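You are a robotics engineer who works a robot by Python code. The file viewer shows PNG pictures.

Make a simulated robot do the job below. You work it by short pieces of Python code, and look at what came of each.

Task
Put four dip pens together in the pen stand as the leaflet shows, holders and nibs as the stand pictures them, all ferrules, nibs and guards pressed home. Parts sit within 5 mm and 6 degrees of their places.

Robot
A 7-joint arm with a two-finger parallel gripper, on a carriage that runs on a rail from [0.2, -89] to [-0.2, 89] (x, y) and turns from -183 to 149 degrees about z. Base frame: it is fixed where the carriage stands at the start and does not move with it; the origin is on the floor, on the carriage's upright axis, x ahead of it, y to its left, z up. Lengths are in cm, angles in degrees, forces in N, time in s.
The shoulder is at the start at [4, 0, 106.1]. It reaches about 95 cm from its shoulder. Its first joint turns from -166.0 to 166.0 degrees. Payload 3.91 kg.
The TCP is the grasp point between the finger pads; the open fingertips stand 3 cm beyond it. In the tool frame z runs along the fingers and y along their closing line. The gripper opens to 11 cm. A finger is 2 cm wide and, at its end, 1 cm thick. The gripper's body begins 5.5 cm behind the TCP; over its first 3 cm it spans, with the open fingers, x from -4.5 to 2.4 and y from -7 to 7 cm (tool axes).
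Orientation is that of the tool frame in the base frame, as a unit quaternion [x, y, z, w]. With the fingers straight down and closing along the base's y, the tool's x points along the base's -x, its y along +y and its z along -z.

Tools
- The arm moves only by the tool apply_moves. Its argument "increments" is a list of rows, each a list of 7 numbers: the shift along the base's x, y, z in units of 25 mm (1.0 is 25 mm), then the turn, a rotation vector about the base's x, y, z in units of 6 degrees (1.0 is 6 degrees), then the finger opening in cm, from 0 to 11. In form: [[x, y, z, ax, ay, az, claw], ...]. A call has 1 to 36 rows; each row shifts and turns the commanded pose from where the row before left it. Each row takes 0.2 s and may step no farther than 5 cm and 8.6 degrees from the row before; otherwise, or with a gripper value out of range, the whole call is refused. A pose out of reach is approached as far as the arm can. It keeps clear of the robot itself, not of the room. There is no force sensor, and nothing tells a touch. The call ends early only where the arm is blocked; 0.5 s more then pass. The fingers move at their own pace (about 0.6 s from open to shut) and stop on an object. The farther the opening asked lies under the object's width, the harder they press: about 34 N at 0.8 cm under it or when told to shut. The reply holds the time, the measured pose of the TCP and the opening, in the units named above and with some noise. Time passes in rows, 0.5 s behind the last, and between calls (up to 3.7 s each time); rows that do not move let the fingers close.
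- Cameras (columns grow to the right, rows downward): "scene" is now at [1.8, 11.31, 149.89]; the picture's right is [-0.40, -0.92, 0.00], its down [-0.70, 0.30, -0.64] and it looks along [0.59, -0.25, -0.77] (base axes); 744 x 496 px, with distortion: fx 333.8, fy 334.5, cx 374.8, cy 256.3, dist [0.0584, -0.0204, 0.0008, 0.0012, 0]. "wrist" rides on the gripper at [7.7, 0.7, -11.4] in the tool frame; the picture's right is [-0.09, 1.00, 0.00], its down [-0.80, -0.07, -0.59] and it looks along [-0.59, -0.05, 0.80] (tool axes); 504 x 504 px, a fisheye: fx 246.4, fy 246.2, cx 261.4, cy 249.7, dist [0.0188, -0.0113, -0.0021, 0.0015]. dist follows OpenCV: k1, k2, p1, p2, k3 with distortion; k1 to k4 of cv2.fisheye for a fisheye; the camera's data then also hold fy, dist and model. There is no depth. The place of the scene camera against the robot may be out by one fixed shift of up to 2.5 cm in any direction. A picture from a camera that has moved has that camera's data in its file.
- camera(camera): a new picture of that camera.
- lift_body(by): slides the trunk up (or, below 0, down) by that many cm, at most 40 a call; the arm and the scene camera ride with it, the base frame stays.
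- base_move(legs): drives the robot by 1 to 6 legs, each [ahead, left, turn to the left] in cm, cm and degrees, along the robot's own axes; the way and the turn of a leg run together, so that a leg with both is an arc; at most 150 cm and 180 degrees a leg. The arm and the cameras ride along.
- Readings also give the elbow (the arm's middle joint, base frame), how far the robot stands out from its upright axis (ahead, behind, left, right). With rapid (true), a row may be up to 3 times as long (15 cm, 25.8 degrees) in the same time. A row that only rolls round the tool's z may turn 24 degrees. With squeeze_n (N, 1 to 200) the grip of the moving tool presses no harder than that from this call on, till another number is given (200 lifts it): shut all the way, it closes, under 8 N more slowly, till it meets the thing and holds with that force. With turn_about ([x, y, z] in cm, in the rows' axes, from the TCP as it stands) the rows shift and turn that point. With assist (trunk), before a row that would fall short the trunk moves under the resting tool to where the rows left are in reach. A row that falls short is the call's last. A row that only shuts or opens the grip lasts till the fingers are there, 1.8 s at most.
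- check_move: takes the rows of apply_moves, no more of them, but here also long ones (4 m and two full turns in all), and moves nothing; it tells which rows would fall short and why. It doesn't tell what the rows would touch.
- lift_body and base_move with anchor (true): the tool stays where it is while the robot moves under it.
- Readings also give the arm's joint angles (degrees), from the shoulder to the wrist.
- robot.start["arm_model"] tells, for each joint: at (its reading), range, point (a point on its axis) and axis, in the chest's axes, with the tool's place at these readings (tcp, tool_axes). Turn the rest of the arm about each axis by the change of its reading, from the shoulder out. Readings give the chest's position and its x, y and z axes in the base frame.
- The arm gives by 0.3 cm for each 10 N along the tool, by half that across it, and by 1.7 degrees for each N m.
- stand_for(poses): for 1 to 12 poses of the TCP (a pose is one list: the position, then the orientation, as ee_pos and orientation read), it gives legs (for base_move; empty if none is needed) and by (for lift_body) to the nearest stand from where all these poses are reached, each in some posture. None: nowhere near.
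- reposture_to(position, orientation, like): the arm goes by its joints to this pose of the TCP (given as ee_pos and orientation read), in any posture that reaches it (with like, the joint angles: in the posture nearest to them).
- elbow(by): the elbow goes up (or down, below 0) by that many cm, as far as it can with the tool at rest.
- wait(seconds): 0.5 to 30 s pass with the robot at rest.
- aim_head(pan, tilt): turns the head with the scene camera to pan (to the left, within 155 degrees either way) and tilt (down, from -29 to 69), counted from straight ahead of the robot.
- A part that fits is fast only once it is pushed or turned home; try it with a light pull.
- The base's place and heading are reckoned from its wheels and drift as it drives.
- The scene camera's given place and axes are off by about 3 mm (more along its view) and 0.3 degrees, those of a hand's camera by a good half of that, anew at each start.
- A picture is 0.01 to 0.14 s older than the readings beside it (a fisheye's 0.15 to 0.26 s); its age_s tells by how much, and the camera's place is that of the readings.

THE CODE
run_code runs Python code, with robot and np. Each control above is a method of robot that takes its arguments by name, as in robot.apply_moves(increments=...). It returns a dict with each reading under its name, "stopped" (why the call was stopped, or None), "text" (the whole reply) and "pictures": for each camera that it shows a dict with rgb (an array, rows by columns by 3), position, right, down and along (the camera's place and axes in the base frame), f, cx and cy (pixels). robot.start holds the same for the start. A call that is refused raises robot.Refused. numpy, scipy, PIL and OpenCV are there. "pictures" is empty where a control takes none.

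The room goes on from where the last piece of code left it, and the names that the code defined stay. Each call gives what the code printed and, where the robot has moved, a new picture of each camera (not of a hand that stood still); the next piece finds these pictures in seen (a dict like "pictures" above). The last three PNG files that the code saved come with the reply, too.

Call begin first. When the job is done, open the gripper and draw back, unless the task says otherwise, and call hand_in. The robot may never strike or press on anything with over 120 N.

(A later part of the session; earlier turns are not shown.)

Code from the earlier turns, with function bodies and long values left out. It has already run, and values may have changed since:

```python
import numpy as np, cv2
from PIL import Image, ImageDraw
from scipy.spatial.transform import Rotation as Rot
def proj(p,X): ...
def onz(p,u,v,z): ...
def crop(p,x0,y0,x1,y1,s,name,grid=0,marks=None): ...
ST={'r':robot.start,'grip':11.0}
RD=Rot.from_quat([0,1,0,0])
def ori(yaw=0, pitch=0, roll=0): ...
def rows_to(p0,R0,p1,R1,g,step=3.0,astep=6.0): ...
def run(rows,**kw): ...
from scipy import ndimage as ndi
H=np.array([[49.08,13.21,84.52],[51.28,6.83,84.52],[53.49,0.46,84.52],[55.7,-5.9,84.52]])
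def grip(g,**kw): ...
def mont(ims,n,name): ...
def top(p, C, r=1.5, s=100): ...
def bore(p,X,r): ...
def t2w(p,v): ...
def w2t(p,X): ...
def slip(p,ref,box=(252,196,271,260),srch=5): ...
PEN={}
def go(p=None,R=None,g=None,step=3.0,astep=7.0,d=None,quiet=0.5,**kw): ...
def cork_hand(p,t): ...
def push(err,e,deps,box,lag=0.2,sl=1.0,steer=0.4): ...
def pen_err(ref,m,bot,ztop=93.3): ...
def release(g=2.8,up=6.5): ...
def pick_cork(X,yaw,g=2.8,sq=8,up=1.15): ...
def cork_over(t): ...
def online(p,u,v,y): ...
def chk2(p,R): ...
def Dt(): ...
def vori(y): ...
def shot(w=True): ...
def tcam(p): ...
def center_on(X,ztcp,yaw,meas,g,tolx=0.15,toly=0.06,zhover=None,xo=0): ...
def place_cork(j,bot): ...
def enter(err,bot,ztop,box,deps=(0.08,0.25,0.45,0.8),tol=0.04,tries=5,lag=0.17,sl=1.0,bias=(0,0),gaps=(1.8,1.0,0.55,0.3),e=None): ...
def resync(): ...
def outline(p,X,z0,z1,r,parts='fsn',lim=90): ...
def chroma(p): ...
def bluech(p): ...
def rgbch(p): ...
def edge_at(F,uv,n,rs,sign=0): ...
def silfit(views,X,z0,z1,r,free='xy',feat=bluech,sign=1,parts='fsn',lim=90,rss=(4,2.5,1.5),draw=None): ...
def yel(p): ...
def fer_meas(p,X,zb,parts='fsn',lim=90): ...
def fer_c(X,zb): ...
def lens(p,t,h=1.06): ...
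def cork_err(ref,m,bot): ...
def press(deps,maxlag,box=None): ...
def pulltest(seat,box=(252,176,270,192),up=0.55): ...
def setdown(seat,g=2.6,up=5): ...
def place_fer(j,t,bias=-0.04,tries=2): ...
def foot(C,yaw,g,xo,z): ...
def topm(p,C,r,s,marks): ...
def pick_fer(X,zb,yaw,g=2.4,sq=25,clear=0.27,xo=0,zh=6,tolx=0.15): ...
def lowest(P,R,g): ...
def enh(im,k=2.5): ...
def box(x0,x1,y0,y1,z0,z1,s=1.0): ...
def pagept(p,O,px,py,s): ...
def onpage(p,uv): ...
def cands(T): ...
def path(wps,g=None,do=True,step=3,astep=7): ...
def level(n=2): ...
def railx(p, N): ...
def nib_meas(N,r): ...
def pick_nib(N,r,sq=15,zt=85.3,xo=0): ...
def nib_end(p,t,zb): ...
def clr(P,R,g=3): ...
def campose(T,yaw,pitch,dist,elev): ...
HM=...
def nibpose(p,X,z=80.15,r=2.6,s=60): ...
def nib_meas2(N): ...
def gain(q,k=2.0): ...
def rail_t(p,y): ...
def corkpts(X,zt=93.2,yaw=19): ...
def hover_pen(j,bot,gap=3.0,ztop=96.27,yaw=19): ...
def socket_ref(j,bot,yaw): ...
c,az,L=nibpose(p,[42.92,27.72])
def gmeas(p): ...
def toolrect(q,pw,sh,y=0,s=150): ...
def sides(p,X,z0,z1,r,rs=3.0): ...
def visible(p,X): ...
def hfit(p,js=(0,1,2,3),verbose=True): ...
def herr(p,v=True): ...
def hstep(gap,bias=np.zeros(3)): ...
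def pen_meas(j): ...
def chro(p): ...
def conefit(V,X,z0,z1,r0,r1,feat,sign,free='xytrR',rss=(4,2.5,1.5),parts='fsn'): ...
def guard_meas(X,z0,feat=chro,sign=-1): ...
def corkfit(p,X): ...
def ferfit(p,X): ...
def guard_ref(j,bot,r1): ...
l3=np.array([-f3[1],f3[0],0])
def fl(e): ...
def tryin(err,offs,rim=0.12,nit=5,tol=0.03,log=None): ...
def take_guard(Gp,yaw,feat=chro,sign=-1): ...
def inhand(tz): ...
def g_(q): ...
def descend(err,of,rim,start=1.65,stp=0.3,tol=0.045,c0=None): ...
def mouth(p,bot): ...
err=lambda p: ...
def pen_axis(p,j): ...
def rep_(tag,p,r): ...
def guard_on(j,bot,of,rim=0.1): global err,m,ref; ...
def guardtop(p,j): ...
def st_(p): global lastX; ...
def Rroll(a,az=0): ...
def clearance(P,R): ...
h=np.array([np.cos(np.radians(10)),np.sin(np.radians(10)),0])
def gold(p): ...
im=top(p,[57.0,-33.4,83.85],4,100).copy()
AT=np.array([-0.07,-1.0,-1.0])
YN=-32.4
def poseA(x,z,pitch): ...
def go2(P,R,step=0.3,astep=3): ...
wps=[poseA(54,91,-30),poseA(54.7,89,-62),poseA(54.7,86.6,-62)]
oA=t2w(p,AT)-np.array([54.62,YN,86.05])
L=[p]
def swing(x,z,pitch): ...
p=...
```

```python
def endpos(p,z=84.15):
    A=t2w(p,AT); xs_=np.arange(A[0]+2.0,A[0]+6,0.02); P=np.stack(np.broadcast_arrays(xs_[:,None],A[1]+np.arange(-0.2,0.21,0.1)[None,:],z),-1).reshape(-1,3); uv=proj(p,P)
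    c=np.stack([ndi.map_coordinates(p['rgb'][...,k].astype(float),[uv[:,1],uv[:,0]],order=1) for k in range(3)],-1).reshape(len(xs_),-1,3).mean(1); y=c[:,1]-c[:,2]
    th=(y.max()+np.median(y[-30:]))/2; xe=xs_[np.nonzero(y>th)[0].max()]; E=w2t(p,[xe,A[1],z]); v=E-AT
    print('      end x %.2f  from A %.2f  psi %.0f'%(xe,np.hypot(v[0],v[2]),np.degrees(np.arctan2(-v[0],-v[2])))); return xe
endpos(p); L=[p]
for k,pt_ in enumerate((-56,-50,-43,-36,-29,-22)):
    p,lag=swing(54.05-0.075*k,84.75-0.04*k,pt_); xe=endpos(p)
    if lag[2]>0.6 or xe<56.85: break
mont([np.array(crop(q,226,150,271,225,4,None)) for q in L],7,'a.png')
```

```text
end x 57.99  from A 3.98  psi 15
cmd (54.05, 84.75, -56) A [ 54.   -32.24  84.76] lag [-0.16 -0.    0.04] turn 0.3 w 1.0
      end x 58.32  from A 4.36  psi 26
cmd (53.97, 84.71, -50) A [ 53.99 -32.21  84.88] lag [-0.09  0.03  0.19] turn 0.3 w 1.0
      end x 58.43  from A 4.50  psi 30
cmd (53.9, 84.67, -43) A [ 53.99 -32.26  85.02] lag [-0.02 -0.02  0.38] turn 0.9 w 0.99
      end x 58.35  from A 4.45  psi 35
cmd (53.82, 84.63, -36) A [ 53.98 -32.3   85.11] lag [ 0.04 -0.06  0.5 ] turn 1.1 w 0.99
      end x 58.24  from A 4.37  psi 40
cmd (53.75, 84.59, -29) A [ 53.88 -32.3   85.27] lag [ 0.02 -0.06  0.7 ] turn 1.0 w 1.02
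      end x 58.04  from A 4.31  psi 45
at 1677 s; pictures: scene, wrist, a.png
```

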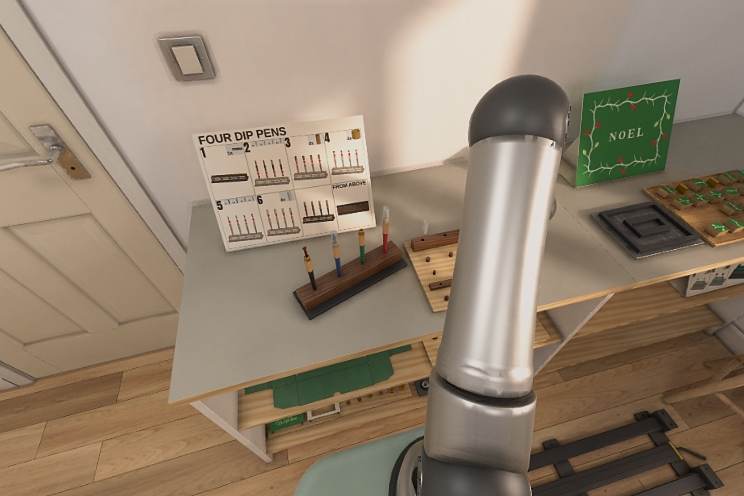

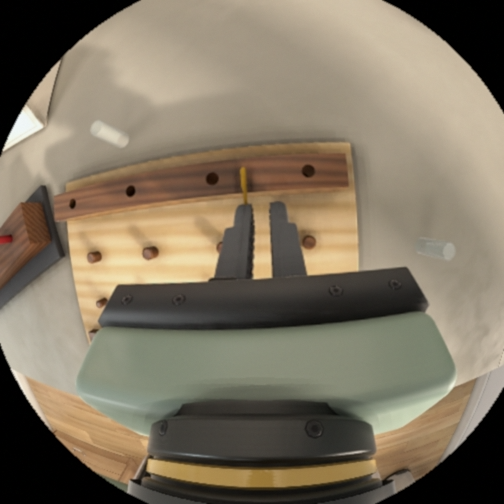

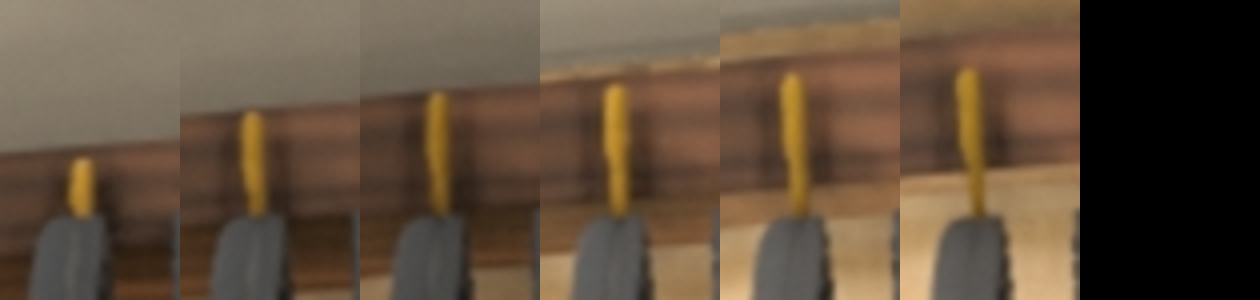

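```python
pl_=p; p,lag=swing(53.75,85.1,-29); p,lag=swing(53.75,85.7,-29); pu=p
def nibmodel(E,ang):
    u=np.array([np.sin(np.radians(ang)),0,np.cos(np.radians(ang))]); return [E+u*s for s in (0,1.0,2.0,2.5,3.0,3.75)]
mont([np.array(crop(q,226,155,271,235,9,None)) for q in (pl_,L[-2],pu)],3,'a.png')
```

```text
cmd (53.75, 85.1, -29) A [ 53.69 -32.31  85.27] lag [-0.17 -0.07  0.2 ] turn 0.3 w 1.02
cmd (53.75, 85.7, -29) A [ 53.62 -32.35  85.73] lag [-0.24 -0.11  0.06] turn 0.3 w 1.01
at 1681 s; pictures: scene, wrist, a.png
```

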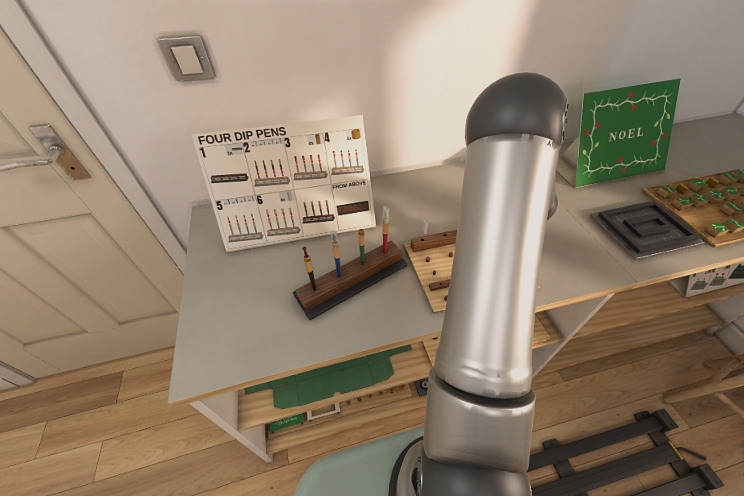

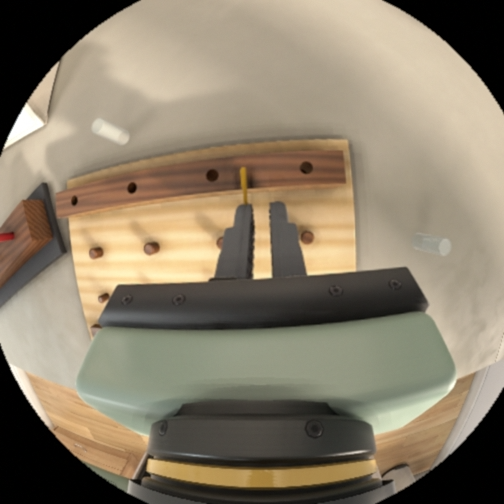

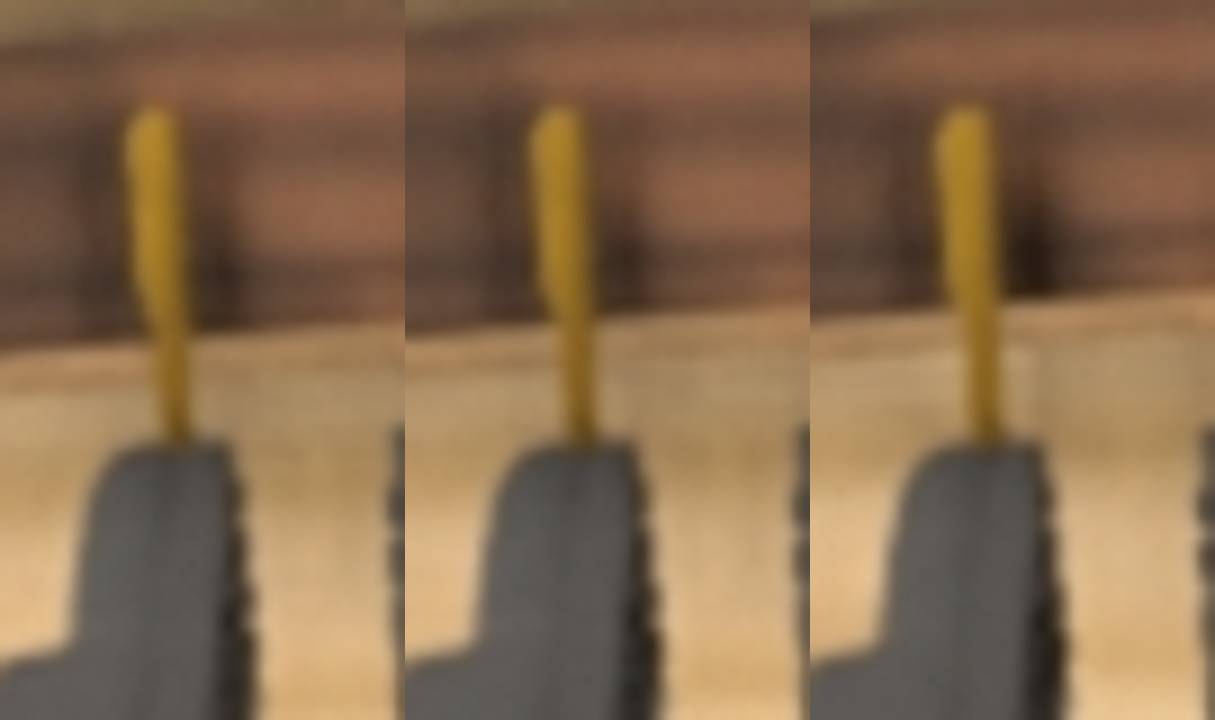

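```python
E1=w2t(pl_,[58.04,-32.3,84.1]); print(E1.round(2))
go(d=[0,0,6],step=1.5)
CT=np.array([-1.0,-1.0,-3.03]); YAW=-10; fx=np.array([np.cos(np.radians(YAW)),np.sin(np.radians(YAW)),0]); C0=np.array([44,28.0,80])
def poseC(s,zc,pitch):
    R=ori(YAW,pitch); return C0+fx*s+[0,0,zc]-R.apply(RD.inv().apply(CT)),R
wps=[([50,-30,104],ori(-150)),([44,-5,110],ori(-80)),([43,22,108],ori(-30)),poseC(0,12,0),poseC(0,2.2,-10)]
for P_,R_ in wps: print(clearance(P_,R_).round(1))
path(wps,step=2.5,astep=6); p=shot(); print(ST['r']['joint angles'],t2w(p,CT).round(2),t2w(p,E1).round(2))
mont([np.array(crop(q,226,155,271,235,9,None)) for q in (pu,p)],2,'a.png')
```

```text
[-3.09 -1.   -4.09]
[ 6.1 21.  19.8 23.6]
[15.1 27.  10.8 22.8]
[16.4 25.   9.8 20.9]
[15.1 12.   7.  12.5]
[12.   1.9  6.7  5.8]
every row is in reach
[-34.0, 42.4, -2.6, 100.7, 11.4, 45.0, 33.3] [43.92 27.89 82.14] [41.72 28.27 81.45]
at 1693 s; pictures: scene, wrist, a.png
```

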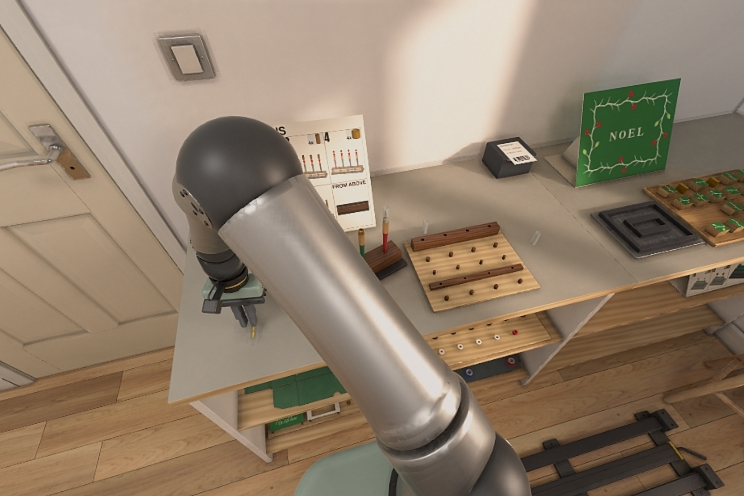

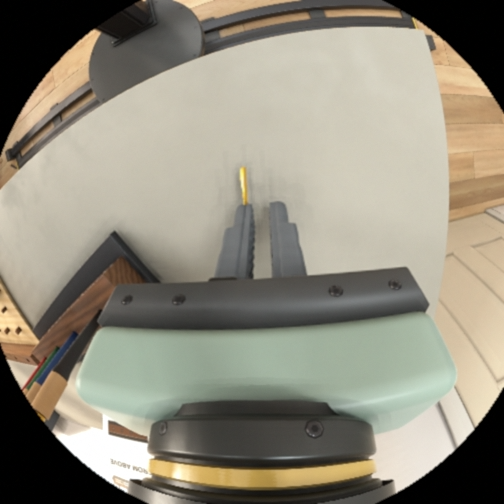

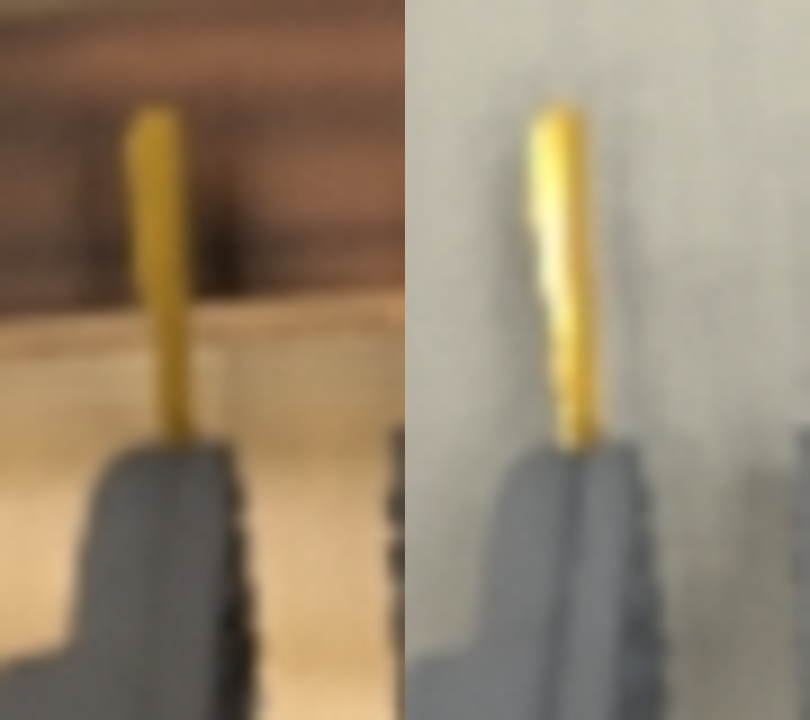

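```python
def endv(p):
    c=p['rgb'][140:203,232:256].astype(float); y=(c[...,0]+c[...,1])/2-c[...,2]; y-=np.median(y); r_=y.max(1); i=np.nonzero(r_>0.45*r_.max())[0].min(); return 140+i,int(232+y[i+3].argmax())
def claw(s,zc,pitch):
    go2(*poseC(s,zc,pitch),step=0.15); p=shot(); Cn=t2w(p,CT); Cf=t2w(p,CT+[2,0,0]); lag=Cn[2]-80-zc-oC
    print('cmd',(round(s,2),round(zc,2),pitch),'corner %.2f far %.2f lag %.2f'%(Cn[2]-80,Cf[2]-80,lag),'end px',endv(p),'w',ST['r']['gripper_width']); L.append(p); return p,lag
L=[]; oC=0; p,oC=claw(0,1.5,-10)
for k,(zc,pt_) in enumerate(((1.25,-10),(1.05,-10),(0.9,-9),(0.8,-6),(0.75,-2),(0.7,2))):
    p,lag=claw(0.1*(k+1),zc,pt_)
    if lag>0.6: break
mont([np.array(crop(q,226,145,271,235,4,None)) for q in L],7,'a.png')
```

```text
cmd (0, 1.5, -10) corner 1.55 far 1.21 lag 0.05 end px (np.int64(167), 243) w 1.01
cmd (0.1, 1.25, -10) corner 1.44 far 1.10 lag 0.13 end px (np.int64(167), 243) w 1.01
cmd (0.2, 1.05, -10) corner 1.08 far 0.75 lag -0.02 end px (np.int64(167), 242) w 1.01
cmd (0.3, 0.9, -9) corner 0.93 far 0.62 lag -0.03 end px (np.int64(167), 242) w 1.01
cmd (0.4, 0.8, -6) corner 0.97 far 0.75 lag 0.12 end px (np.int64(167), 242) w 1.01
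cmd (0.5, 0.75, -2) corner 1.03 far 0.94 lag 0.22 end px (np.int64(167), 242) w 1.02
cmd (0.6, 0.7, 2) corner 0.99 far 1.05 lag 0.24 end px (np.int64(166), 242) w 1.01
at 1702 s; pictures: scene, wrist, a.png
```

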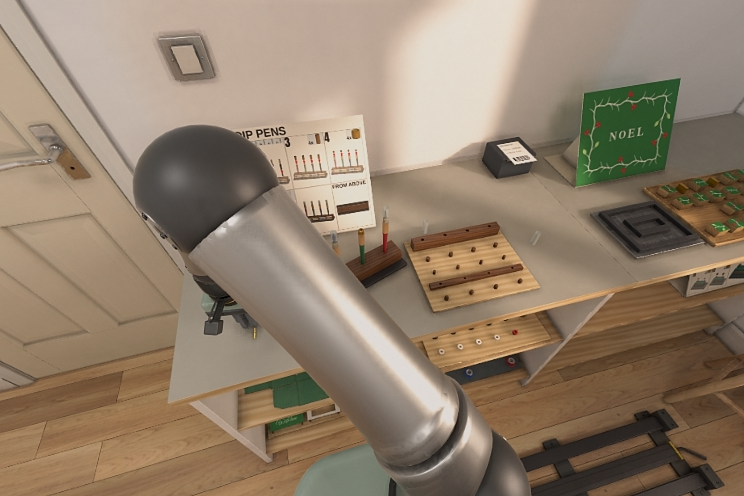

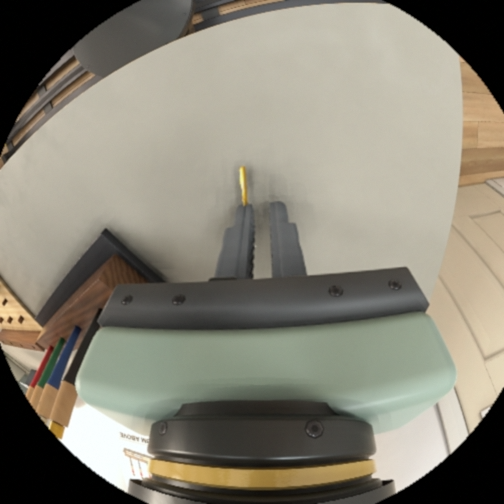

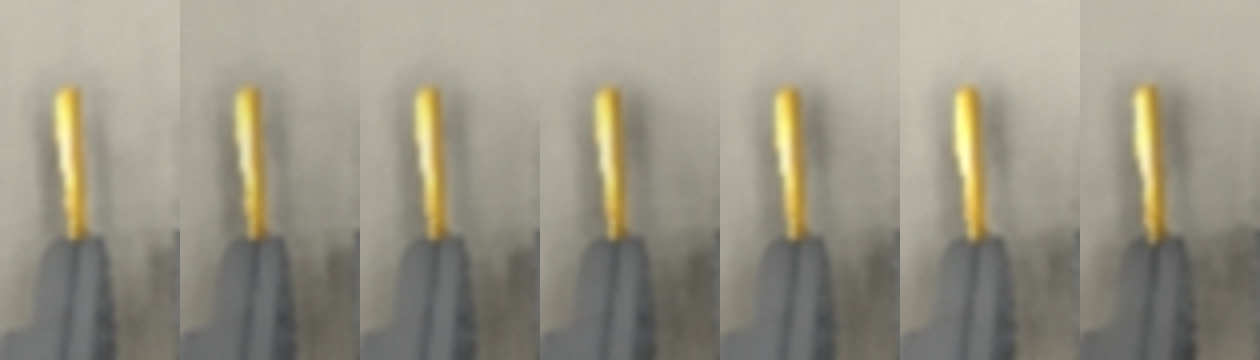

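```python
pk5=p; E2=np.array([-3.25,-1.0,-3.70]); print(t2w(p,E2).round(2),proj(p,[t2w(p,E2)]).round(1))
go2(*poseC(0.6,3.0,2),step=0.5)
RR2=Rot.from_rotvec(h*np.radians(-10))*Rroll(47,10)
def low(R,pts): return (R.apply(RD.inv().apply(np.array(pts,float))))[:,2].round(2)
print('end, finger corners',low(RR2,[E2,[-1,-1.5,-3.03],[1,-1.5,-3.03],[-1,-2.1,-0.4]]))
spot=np.array([48,30,80.0]); Pc=spot+[0,0,0.24]-RR2.apply(RD.inv().apply(E2)); X=Pc+RR2.apply(HM); Xb=X[HM[:,2]<-5]; print(Pc.round(2),Xb[Xb[:,2].argmin()].round(1),clearance(Pc,RR2).round(1))
wps=[([44,28,96],ori(-30)),([45,28,100],Rroll(10,10)),(Pc+[0,0,8],RR2),(Pc+[0,0,1.0],RR2)]
for P_,R_ in wps: print(clearance(P_,R_).round(1))
path(wps,do=False)
```

```text
[42.17 28.33 80.26] [[241.2 166.8]]
end, finger corners [-3.77 -3.29 -2.94 -1.95]
[46.46 27.05 84.01] [37.3 27.8 82.1] [16.9  0.5  9.3  6.9]
[15.4 13.   7.3 12.9]
[15.2 16.7 11.6 16.1]
[16.9  8.5  9.4  9.3]
[16.9  1.5  9.3  7.1]
every row is in reach
at 1703 s; pictures: scene, wrist
```

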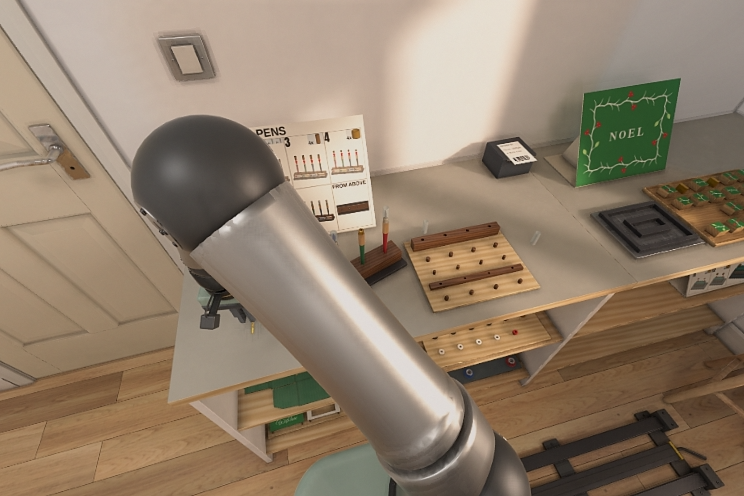

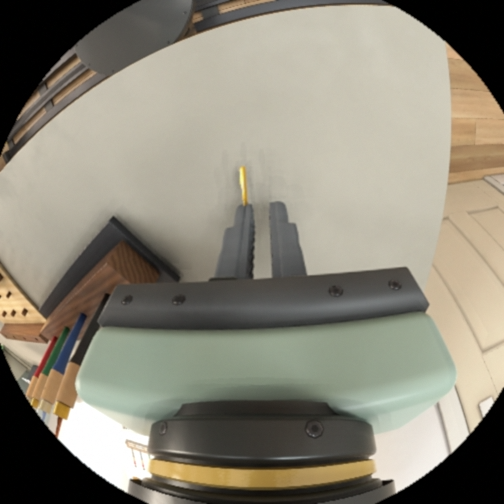

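```python
path(wps,step=2.5,astep=5); go2(Pc+[0,0,0.3],RR2); p=shot(); oz=p['pt'][2]-ST['cp'][2]; L=[p]; print(ST['r']['joint angles'],endv(p))
def gold2(p):
    c=p['rgb'][140:260,215:300].astype(float); y=(c[...,0]+c[...,1])/2-c[...,2]; y-=np.median(y); mk=y>30
    ii,jj=np.nonzero(mk); return (int(mk.sum()),round(float(jj.mean())+215,1),round(float(ii.mean())+140,1),int(ii.min())+140,int(ii.max())+140) if mk.any() else (0,0,0,0,0)
g0=gold2(p); print(g0)
for k in range(7):
    go2(ST['cp']-h*0.2+[0,0,-0.12],RR2,step=0.1); p=shot(); L.append(p); g=gold2(p); lag=p['pt'][2]-ST['cp'][2]-oz
    print('z %.2f lag %.2f'%(p['pt'][2]-Pc[2],lag),g,ST['r']['gripper_width'])
    if lag>0.45 or abs(g[1]-g0[1])>7 or p['pt'][2]-Pc[2]<-0.55: break
mont([np.array(crop(q,226,150,271,235,4,None)) for q in L],8,'a.png')
```

```text
every row is in reach
[-87.7, 56.2, -49.6, 128.3, 6.1, -18.3, 133.2] (np.int64(167), 242)
(226, 243.3, 183.4, 166, 204)
z 0.21 lag 0.07 (227, 243.3, 183.4, 166, 204) 1.01
z 0.07 lag 0.05 (230, 243.3, 183.7, 166, 204) 1.01
z 0.01 lag 0.10 (225, 244.0, 183.5, 166, 204) 0.97
z -0.06 lag 0.16 (222, 244.6, 183.5, 166, 204) 0.97
z -0.11 lag 0.23 (233, 245.3, 183.6, 166, 204) 0.93
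z -0.16 lag 0.29 (217, 246.0, 183.3, 166, 204) 0.9
z -0.15 lag 0.42 (237, 246.6, 183.8, 166, 204) 0.89
at 1722 s; pictures: scene, wrist, a.png
```

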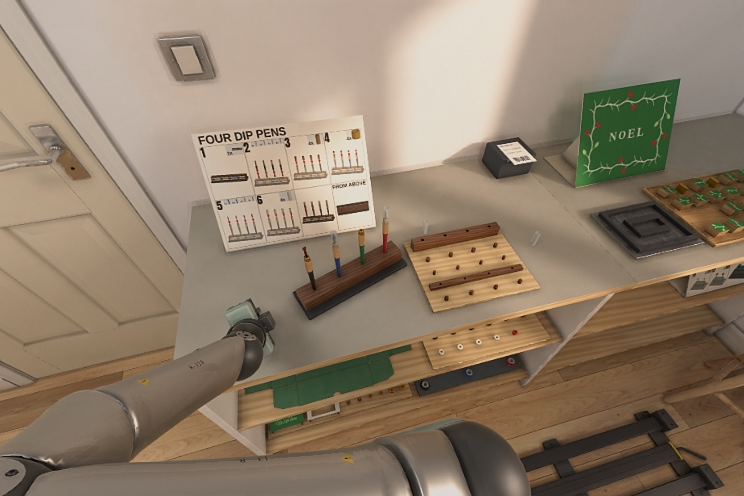

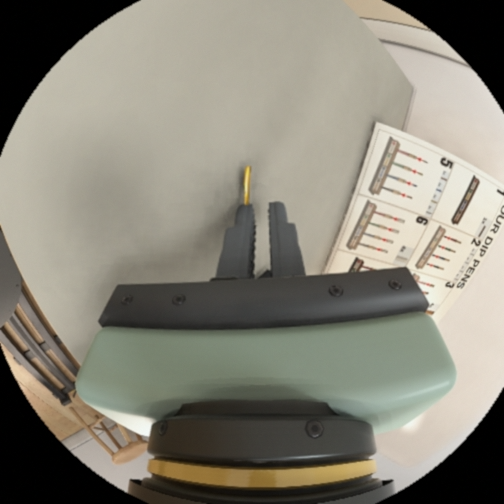

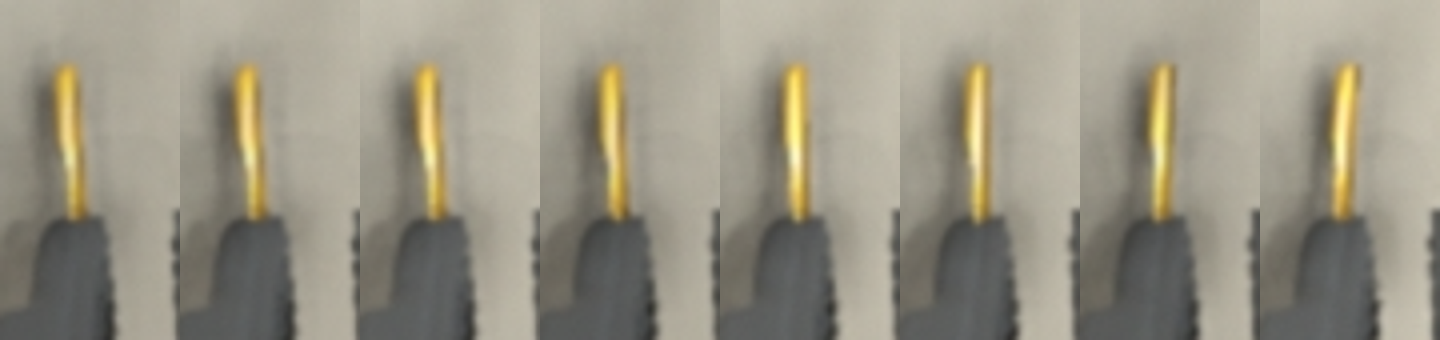

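```python
L=[p]
for k in range(5):
    go2(ST['cp']-h*0.2+[0,0,-0.11],RR2,step=0.1); p=shot(); L.append(p); g=gold2(p); lag=p['pt'][2]-ST['cp'][2]-oz
    print('z %.2f lag %.2f'%(p['pt'][2]-Pc[2],lag),g,ST['r']['gripper_width'])
    if lag>0.72 or abs(g[1]-g0[1])>9 or p['pt'][2]-Pc[2]<-0.6 or lag<0.25: break
mont([np.array(crop(q,226,150,271,235,5,None)) for q in L],6,'a.png')
```

```text
z -0.34 lag 0.34 (221, 247.7, 183.3, 166, 204) 0.87
z -0.56 lag 0.24 (221, 248.9, 183.5, 166, 204) 0.85
at 1725 s; pictures: scene, wrist, a.png
```

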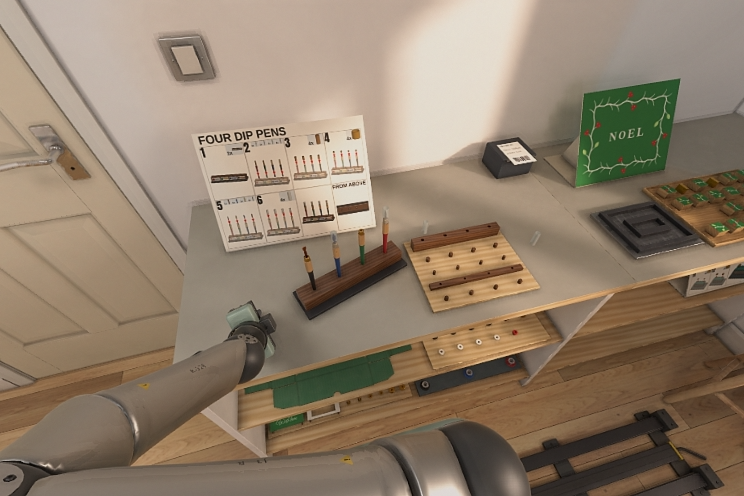

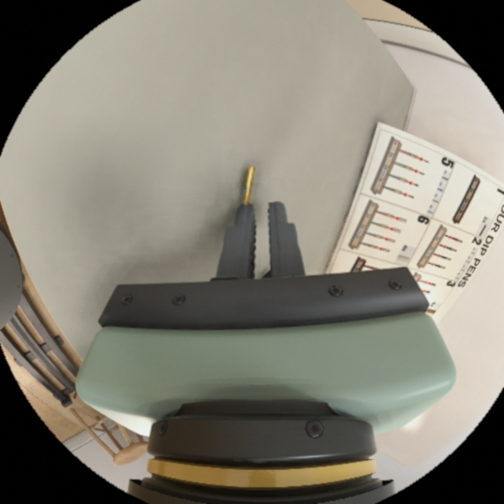

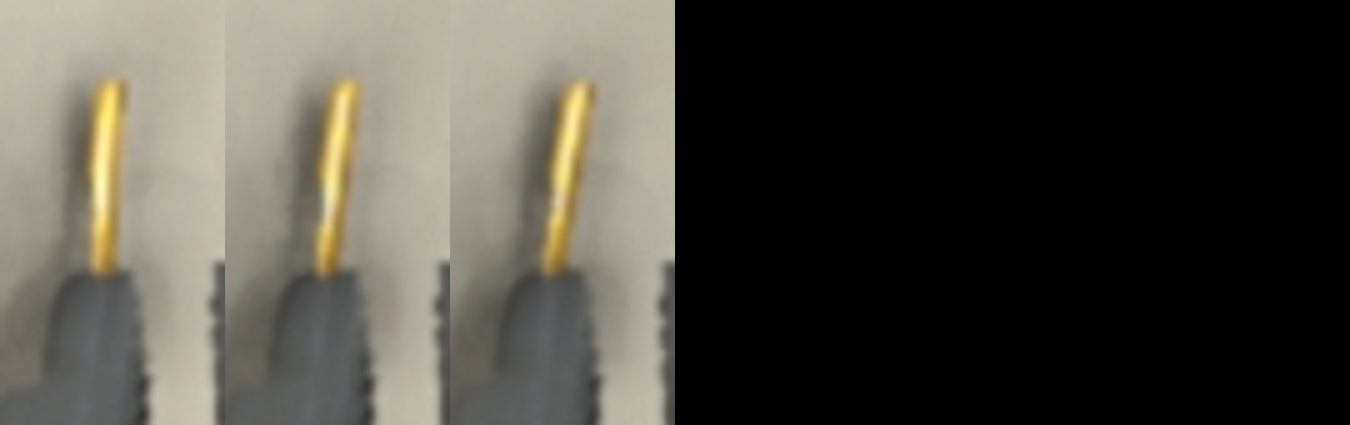

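```python
L=[p]; cv=RD.inv().apply([-1,-1.2,-3.03])
for k in range(5):
    Cw=ST['cp']+ST['cR'].apply(cv)-h*0.15; Rn=Rot.from_rotvec(h*np.radians(-3))*ST['cR']
    go2(Cw-Rn.apply(cv),Rn,step=0.1,astep=1.5); p=shot(); L.append(p); g=gold2(p); lag=p['pt'][2]-ST['cp'][2]-oz
    X=p['pt']+Rn.apply(HM); print('corner %.2f body %.1f lag %.2f'%(t2w(p,[-1,-1.45,-3.03])[2]-80,X[HM[:,2]<-5][:,2].min()-80,lag),g,ST['r']['gripper_width'])
    if lag>0.72 or ST['r']['gripper_width']>0.96: break
mont([np.array(crop(q,226,150,276,235,4,None)) for q in L],6,'a.png')
```

```text
corner 0.40 body 1.6 lag 0.42 (218, 249.2, 183.4, 166, 204) 0.88
corner 0.33 body 1.4 lag 0.35 (220, 250.1, 183.7, 166, 204) 0.85
corner 0.41 body 1.4 lag 0.42 (216, 250.8, 183.5, 166, 204) 0.85
corner 0.38 body 1.3 lag 0.39 (219, 251.4, 183.9, 167, 204) 0.84
corner 0.44 body 1.2 lag 0.45 (210, 251.7, 183.7, 167, 204) 0.84
at 1732 s; pictures: scene, wrist, a.png
```

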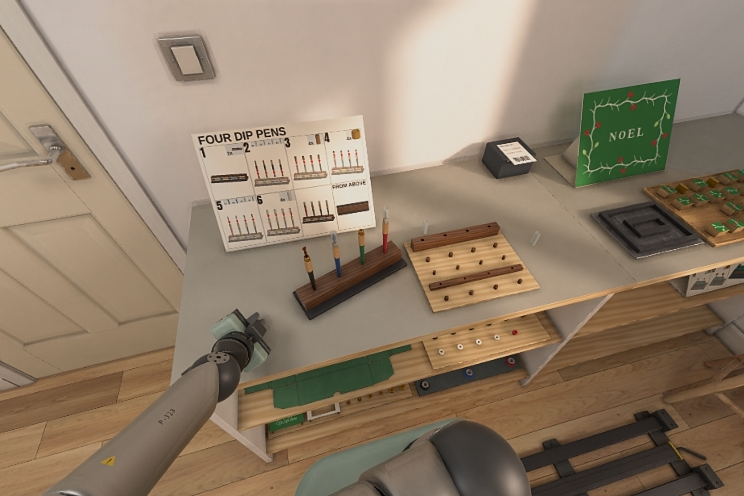

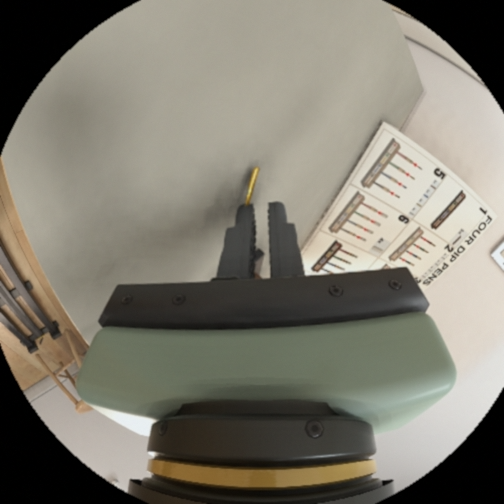

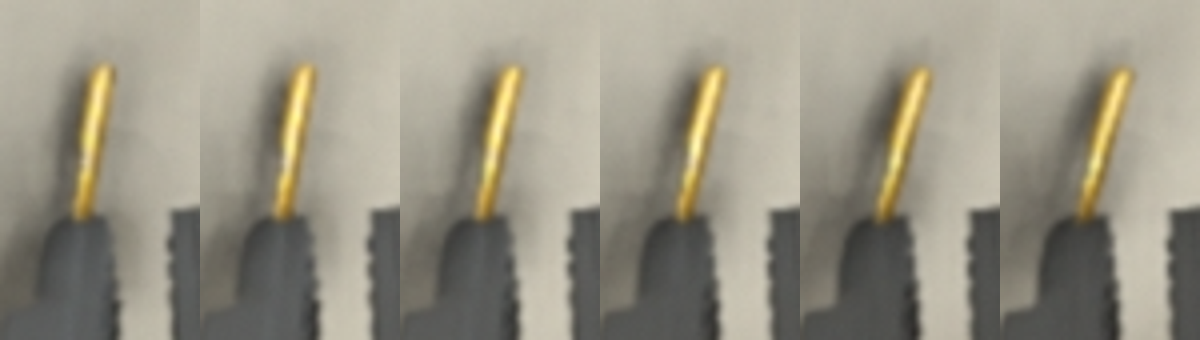

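```python
print(ST['r']['elbow'],ST['r']['joint angles'])
Cw=ST['cp']+ST['cR'].apply(cv); zt=ST['cR'].apply([0,0,1]); print('down in tool-up',RD.apply(ST['cR'].inv().apply([0,0,-1])).round(2))
for sg in (1,-1):
  for a_ in (10,20,30,45):
    Rn=Rot.from_rotvec(zt*np.radians(sg*a_))*ST['cR']; P_=Cw-Rn.apply(cv); X=P_+Rn.apply(HM); mk=HM[:,2]<-5; k=X[mk][:,2].argmin()
    print(sg*a_,'down',RD.apply(Rn.inv().apply([0,0,-1])).round(2),'body',(X[mk][k][2]-80+0.4).round(1),HM[mk][k].round(1),'corner',((P_+Rn.apply(RD.inv().apply([-1,-1.45,-3.03])))[2]-80+0.4).round(2))
```

```text
[0.0, 35.84, 118.81] [-101.4, 67.5, -57.0, 126.5, 13.5, -5.7, 130.1]
down in tool-up [-0.42 -0.66 -0.62]
10 down [-0.3  -0.73 -0.62] body 1.0 [ 2.6 -7.2 -5.5] corner 0.4
20 down [-0.17 -0.77 -0.62] body 1.0 [ 2.6 -7.2 -5.5] corner 0.38
30 down [-0.03 -0.79 -0.62] body 1.1 [ 2.6 -7.2 -5.5] corner 0.38
45 down [ 0.17 -0.77 -0.62] body 0.3 [-4.6 -7.2 -5.5] corner 0.38
-10 down [-0.53 -0.58 -0.62] body 1.5 [ 2.6 -7.2 -5.5] corner 0.43
-20 down [-0.62 -0.48 -0.62] body 2.0 [ 2.6 -7.2 -5.5] corner 0.46
-30 down [-0.7  -0.36 -0.62] body 1.7 [ 10.8  -1.6 -10. ] corner 0.49
-45 down [-0.77 -0.17 -0.62] body 1.0 [ 10.8  -1.6 -10. ] corner 0.53
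at 1732 s; pictures: none, as the robot has not moved
```

```python
L=[p]
for k in range(6):
    zt=ST['cR'].apply([0,0,1]); hh=np.r_[zt[:2],0]/np.linalg.norm(zt[:2])
    Cw=ST['cp']+ST['cR'].apply(cv)-hh*0.15; Rn=Rot.from_rotvec(zt*np.radians(-4))*ST['cR']
    go2(Cw-Rn.apply(cv),Rn,step=0.1,astep=1.5); p=shot(); L.append(p); g=gold2(p); lag=p['pt'][2]-ST['cp'][2]-oz
    X=p['pt']+Rn.apply(HM); print('corner %.2f body %.1f lag %.2f'%(t2w(p,[-1,-1.45,-3.03])[2]-80,X[HM[:,2]<-5][:,2].min()-80,lag),g,ST['r']['gripper_width'])
    if lag>0.72 or ST['r']['gripper_width']>0.96: break
print(ST['r']['elbow'],ST['r']['joint angles'])
mont([np.array(crop(q,226,150,286,235,3,None)) for q in L],7,'a.png')
```

```text
corner 0.57 body 1.4 lag 0.58 (205, 253.0, 183.2, 167, 203) 0.83
corner 0.02 body 1.0 lag 0.03 (298, 247.8, 191.7, 174, 214) 1.0
[-0.49, 35.86, 118.63] [-102.0, 68.1, -57.0, 126.4, 10.1, -4.8, 126.1]
at 1735 s; pictures: scene, wrist, a.png
```

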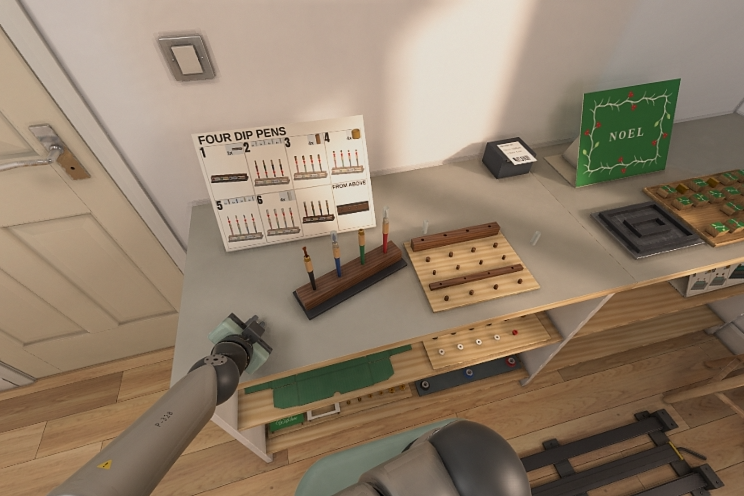

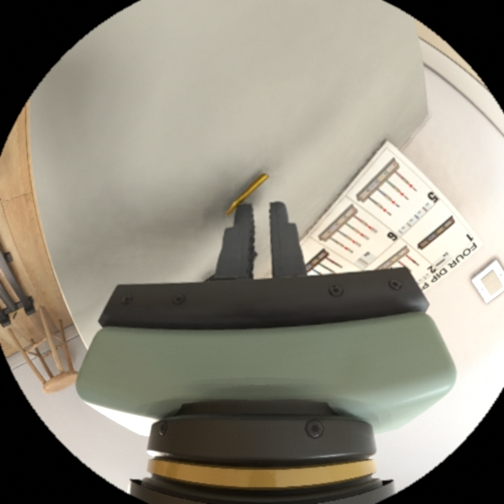

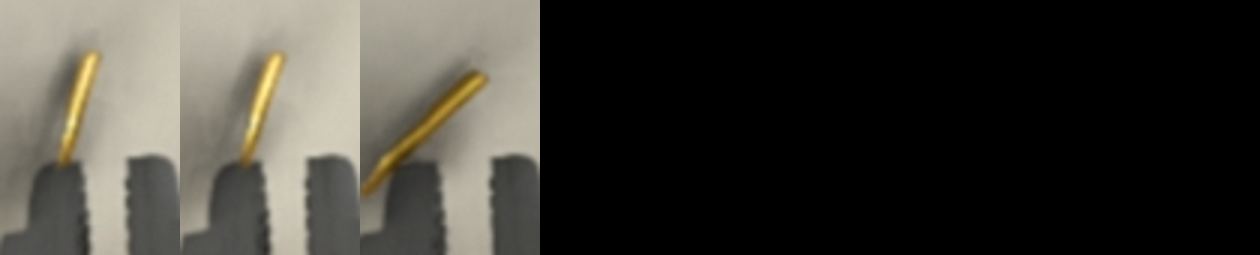

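```python
zt=ST['cR'].apply([0,0,1]); Xn=onz(p,[247.8,191.7],80.15); print(Xn)
go2(ST['cp']-zt*1.0+[0,0,0.8],ST['cR'],step=0.3); go2(ST['cp']+[0,0,7],ST['cR'],step=1.5)
wps=[([45,28,98],Rroll(30,10)),([45,28,102],Rroll(5,10)),([45,28,96],ori(-40))]
for P_,R_ in wps: print(clearance(P_,R_).round(1))
path(wps,g=2.0,step=2.5,astep=6); Xn=np.ravel(Xn); go([Xn[0],Xn[1],88.5]); p=level(); print(ST['r']['joint angles'],ST['r']['elbow'])
c,az,Ln=nibpose(p,Xn[:2],r=3.2); print(c.round(2),az,Ln)
Image.fromarray(top(p,c,2.5,100)).save('a.png')
```

```text
Traceback (most recent call last):
  File "code218", line 1, in <module>
    zt=ST['cR'].apply([0,0,1]); Xn=onz(p,[247.8,191.7],80.15); print(Xn)
                                   ~~~^^^^^^^^^^^^^^^^^^^^^^^
TypeError: onz() missing 1 required positional argument: 'z'
at 1735 s; pictures: none, as the robot has not moved
```

```python
zt=ST['cR'].apply([0,0,1]); Xn=onz(p,247.8,191.7,80.15); print(Xn)
go2(ST['cp']-zt*1.0+[0,0,0.8],ST['cR'],step=0.3); go2(ST['cp']+[0,0,7],ST['cR'],step=1.5)
wps=[([45,28,98],Rroll(30,10)),([45,28,102],Rroll(5,10)),([45,28,96],ori(-40))]
for P_,R_ in wps: print(clearance(P_,R_).round(1))
assert path(wps,g=2.0,step=2.5,astep=6); Xn=np.ravel(Xn); go([Xn[0],Xn[1],88.5]); p=level(); print(ST['r']['joint angles'],ST['r']['elbow'])
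c,az,Ln=nibpose(p,Xn[:2],r=3.2); print(c.round(2),az,Ln)
Image.fromarray(top(p,c,2.5,100)).save('a.png')
```

```text
[44.52247781 28.29057126 80.15      ]
[17.8 14.5 10.9 14.4]
[14.6 18.8 12.6 17.7]
[13.8 13.   7.6 12.8]
every row is in reach
tilt [ 0.12 -0.11]
[-1.6, 43.0, 43.9, 108.9, 138.2, -45.6, -71.3] [31.64, 3.4, 132.27]
[44.19 28.18 80.15] 75.94448138661551 3.6703872098222945
at 1746 s; pictures: scene, wrist, a.png
```

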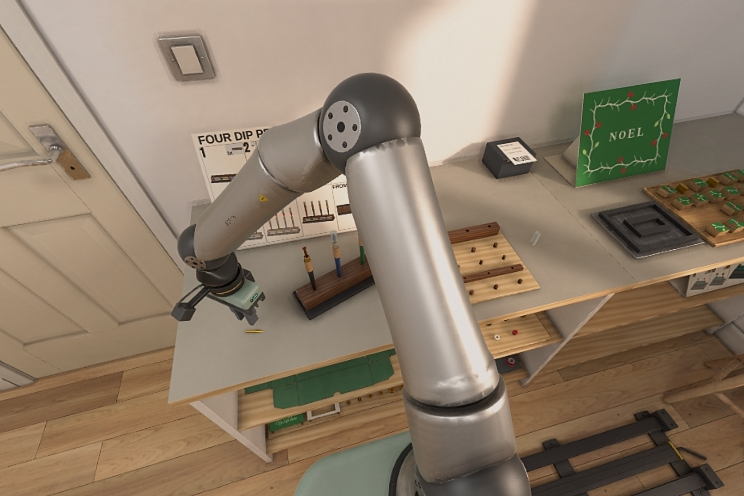

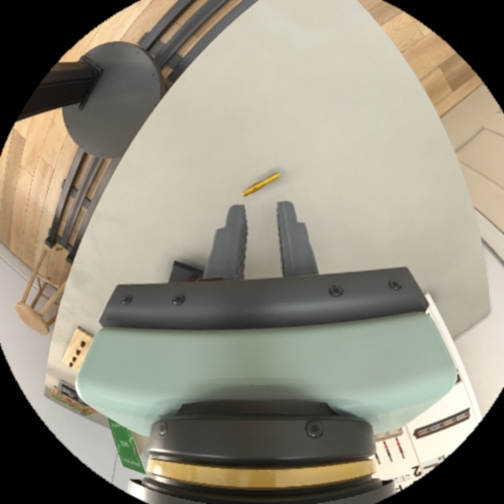

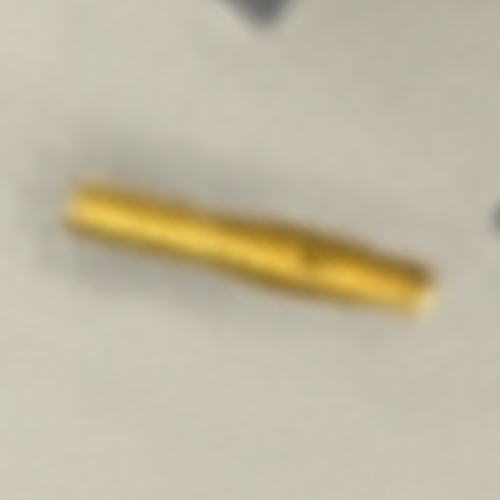

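```python
NC=c.copy(); go([43,26,112],ori(0),step=2.5)
Pq=np.array([44,10,114.0]); 
r=robot.reposture_to(position=list(ST['cp']),orientation=list(ori(0).as_quat()),like=[-31,20,0,85,0,75,31]); print(r['text']); ST['r']=r
p=resync(); go(ST['cp'],ori(0),quiet=1.5); print(ST['r']['joint angles'],ST['r']['chest position'])
```

```text
clock: 1754.6
ee_pos: [42.92, 25.96, 111.9]
orientation: [-0.002, 1.0, -0.001, 0.001]
gripper_width: 1.99
joint angles: [-35.3, 12.8, -1.9, 99.2, 0.3, 68.1, 33.2]
elbow: [13.6, 6.91, 142.53]
trunk travel left (down, up): [-50.7, 8.3]
robot x, y, heading: [-0.07, -0.17, -0.0]
stands out: [48.4, 20.9, 110.0, 110.0]
chest position: [0.1, 0.01, 106.2]
chest axes: [[1.0, 0.0, 0.0], [0.0, 1.0, -0.0002], [0.0, 0.0002, 1.0]]
head pan, tilt: [-14.9, 50.1]
[-35.3, 12.7, -1.9, 99.2, 0.3, 68.1, 33.3] [0.09, -0.0, 106.2]
at 1755 s; pictures: scene, wrist
```

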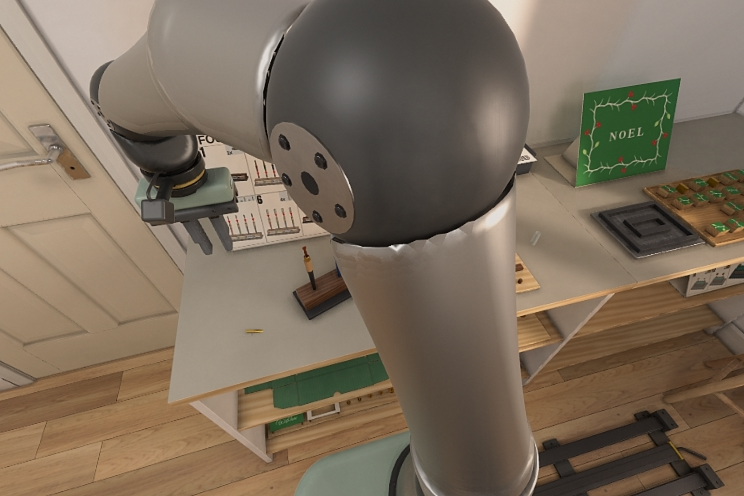

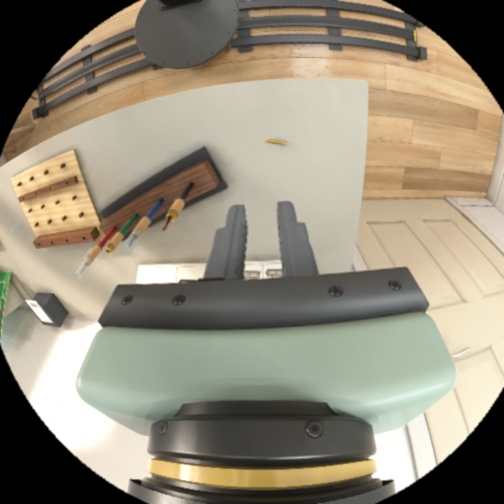

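```python
go([52,3,107],ori(19),g=2.6); level()
def bore_meas(j):
    def f(p):
        b_=bore(p,PEN[j],0.28); print('   bore',(b_[0]-PEN[j]).round(2),round(b_[1],2)); return b_[0]
    return f
pb,t=center_on(PEN[2],98.42,19,bore_meas(2),2.6,zhover=102,toly=0.05,xo=0,tolx=0.1)
grip(0,squeeze_n=8); p0=shot(); print(ST['r']['gripper_width']); L=[pb,p0]
ST['z0']=(p0['pt'][2]+pb['pt'][2])/2+1.0; ST['o']=ST['z0']-1.0-ST['cp'][2]; z0,o=ST['z0'],ST['o']
for dep in (0.7,0.4):
    go([ST['cp'][0],ST['cp'][1],z0-dep-o],step=0.15); p=shot(); L.append(p); print(dep,round(z0-p['pt'][2],2),'cork in pic',slip(p,p0,(250,178,272,196),srch=6))
mont([np.array(crop(q,238,160,284,240,7,None)) for q in L],4,'a.png')
```

```text
tilt [-0.12  0.15]
   bore [ 0.08 -0.01  0.  ] 0.27
   bore [ 0.24 -0.06  0.  ] 0.36
feature in tool [ 0.297 -0.063 -2.34 ] z 98.61 [-0.17  0.06]
   bore [0.04 0.18 0.  ] 0.32
feature in tool [-0.036  0.294 -2.066] z 98.34 [-0.05  0.14]
   bore [-0.01 -0.05  0.  ] 0.29
feature in tool [ 0.01  -0.163 -2.28 ] z 98.55 [-0.13  0.13]
   bore [0.04 0.02 0.  ] 0.29
feature in tool [-0.071 -0.039 -2.109] z 98.38 [0.01 0.13]
   bore [-0.09  0.25  0.  ] 0.32
feature in tool [ 0.072  0.297 -2.271] z 98.54 [-0.17  0.01]
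   bore [-0.05 -0.03  0.  ] 0.3
feature in tool [-0.035 -0.158 -2.105] z 98.38 [-0.25  0.03]
1.07
0.7 0.7 cork in pic (0.2, -0.2, 0.99)
0.4 0.39 cork in pic (0.2, -0.4, 0.98)
at 1772 s; pictures: scene, wrist, a.png
```

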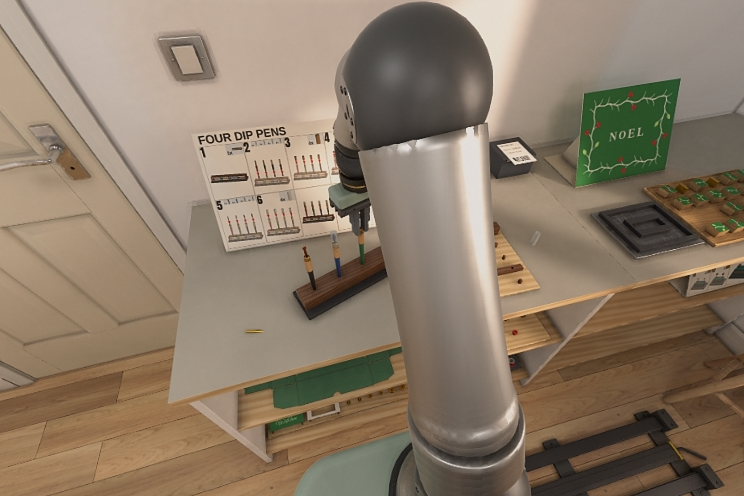

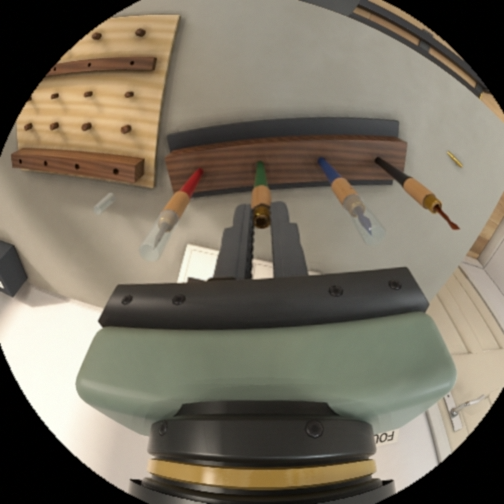

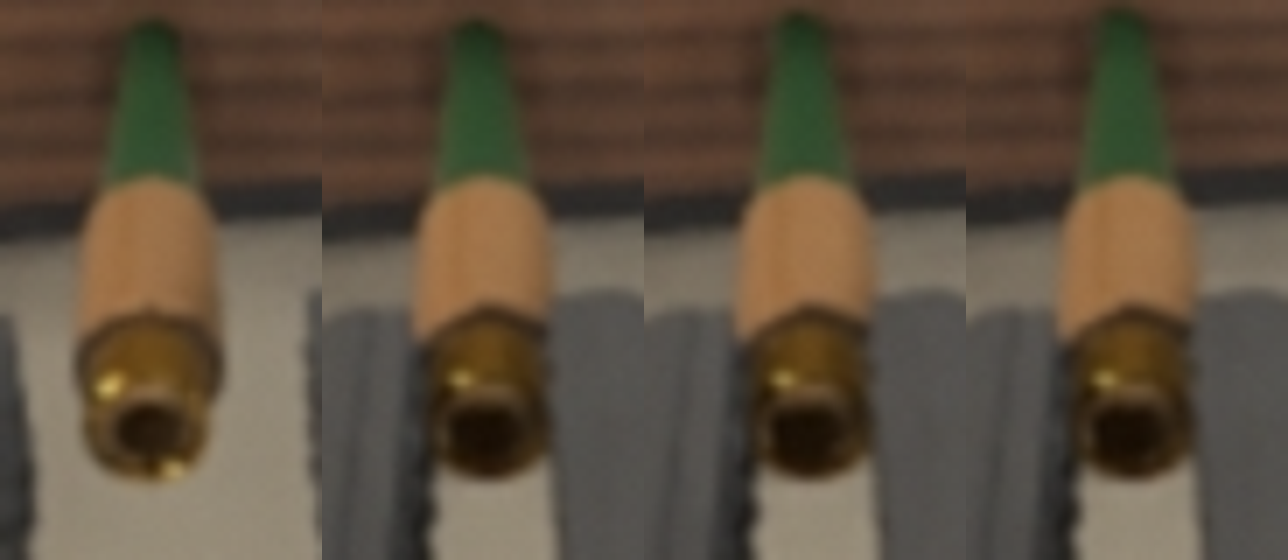

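```python
go([ST['cp'][0],ST['cp'][1],z0-0.95-o],step=0.2); pc0=shot(); L=[pc0]; base=ST['cp'].copy(); print('tool - hole',fl(pc0['pt']-np.r_[H[2][:2],0]).round(2))
BB=(255,214,268,227)
for dl in (-0.55,0.2,-0.2):
    go(base+l3*dl,step=0.15); p=shot(); L.append(p); print(dl,'tool - hole',fl(p['pt']-np.r_[H[2][:2],0]).round(2),'bore in pic',slip(p,pc0,BB,srch=4),'cork in pic',slip(p,pc0,(250,180,272,198),srch=6))
def g_(q): 
    a=np.array(crop(q,246,196,278,234,10,None)).astype(float); return np.clip(255*(a/170)**0.6,0,255).astype(np.uint8)
mont([g_(q) for q in L],4,'a.png')
```

```text
tool - hole [0.1  0.13]
-0.55 tool - hole [ 0.08 -0.33] bore in pic (-0.8, -0.2, 0.92) cork in pic (1.8, -0.4, 0.99)
0.2 tool - hole [0.06 0.31] bore in pic (-0.4, -0.2, 0.93) cork in pic (-0.8, 0.0, 1.0)
-0.2 tool - hole [ 0.14 -0.03] bore in pic (-0.6, -0.2, 0.91) cork in pic (0.2, -0.2, 1.0)
at 1779 s; pictures: scene, wrist, a.png
```

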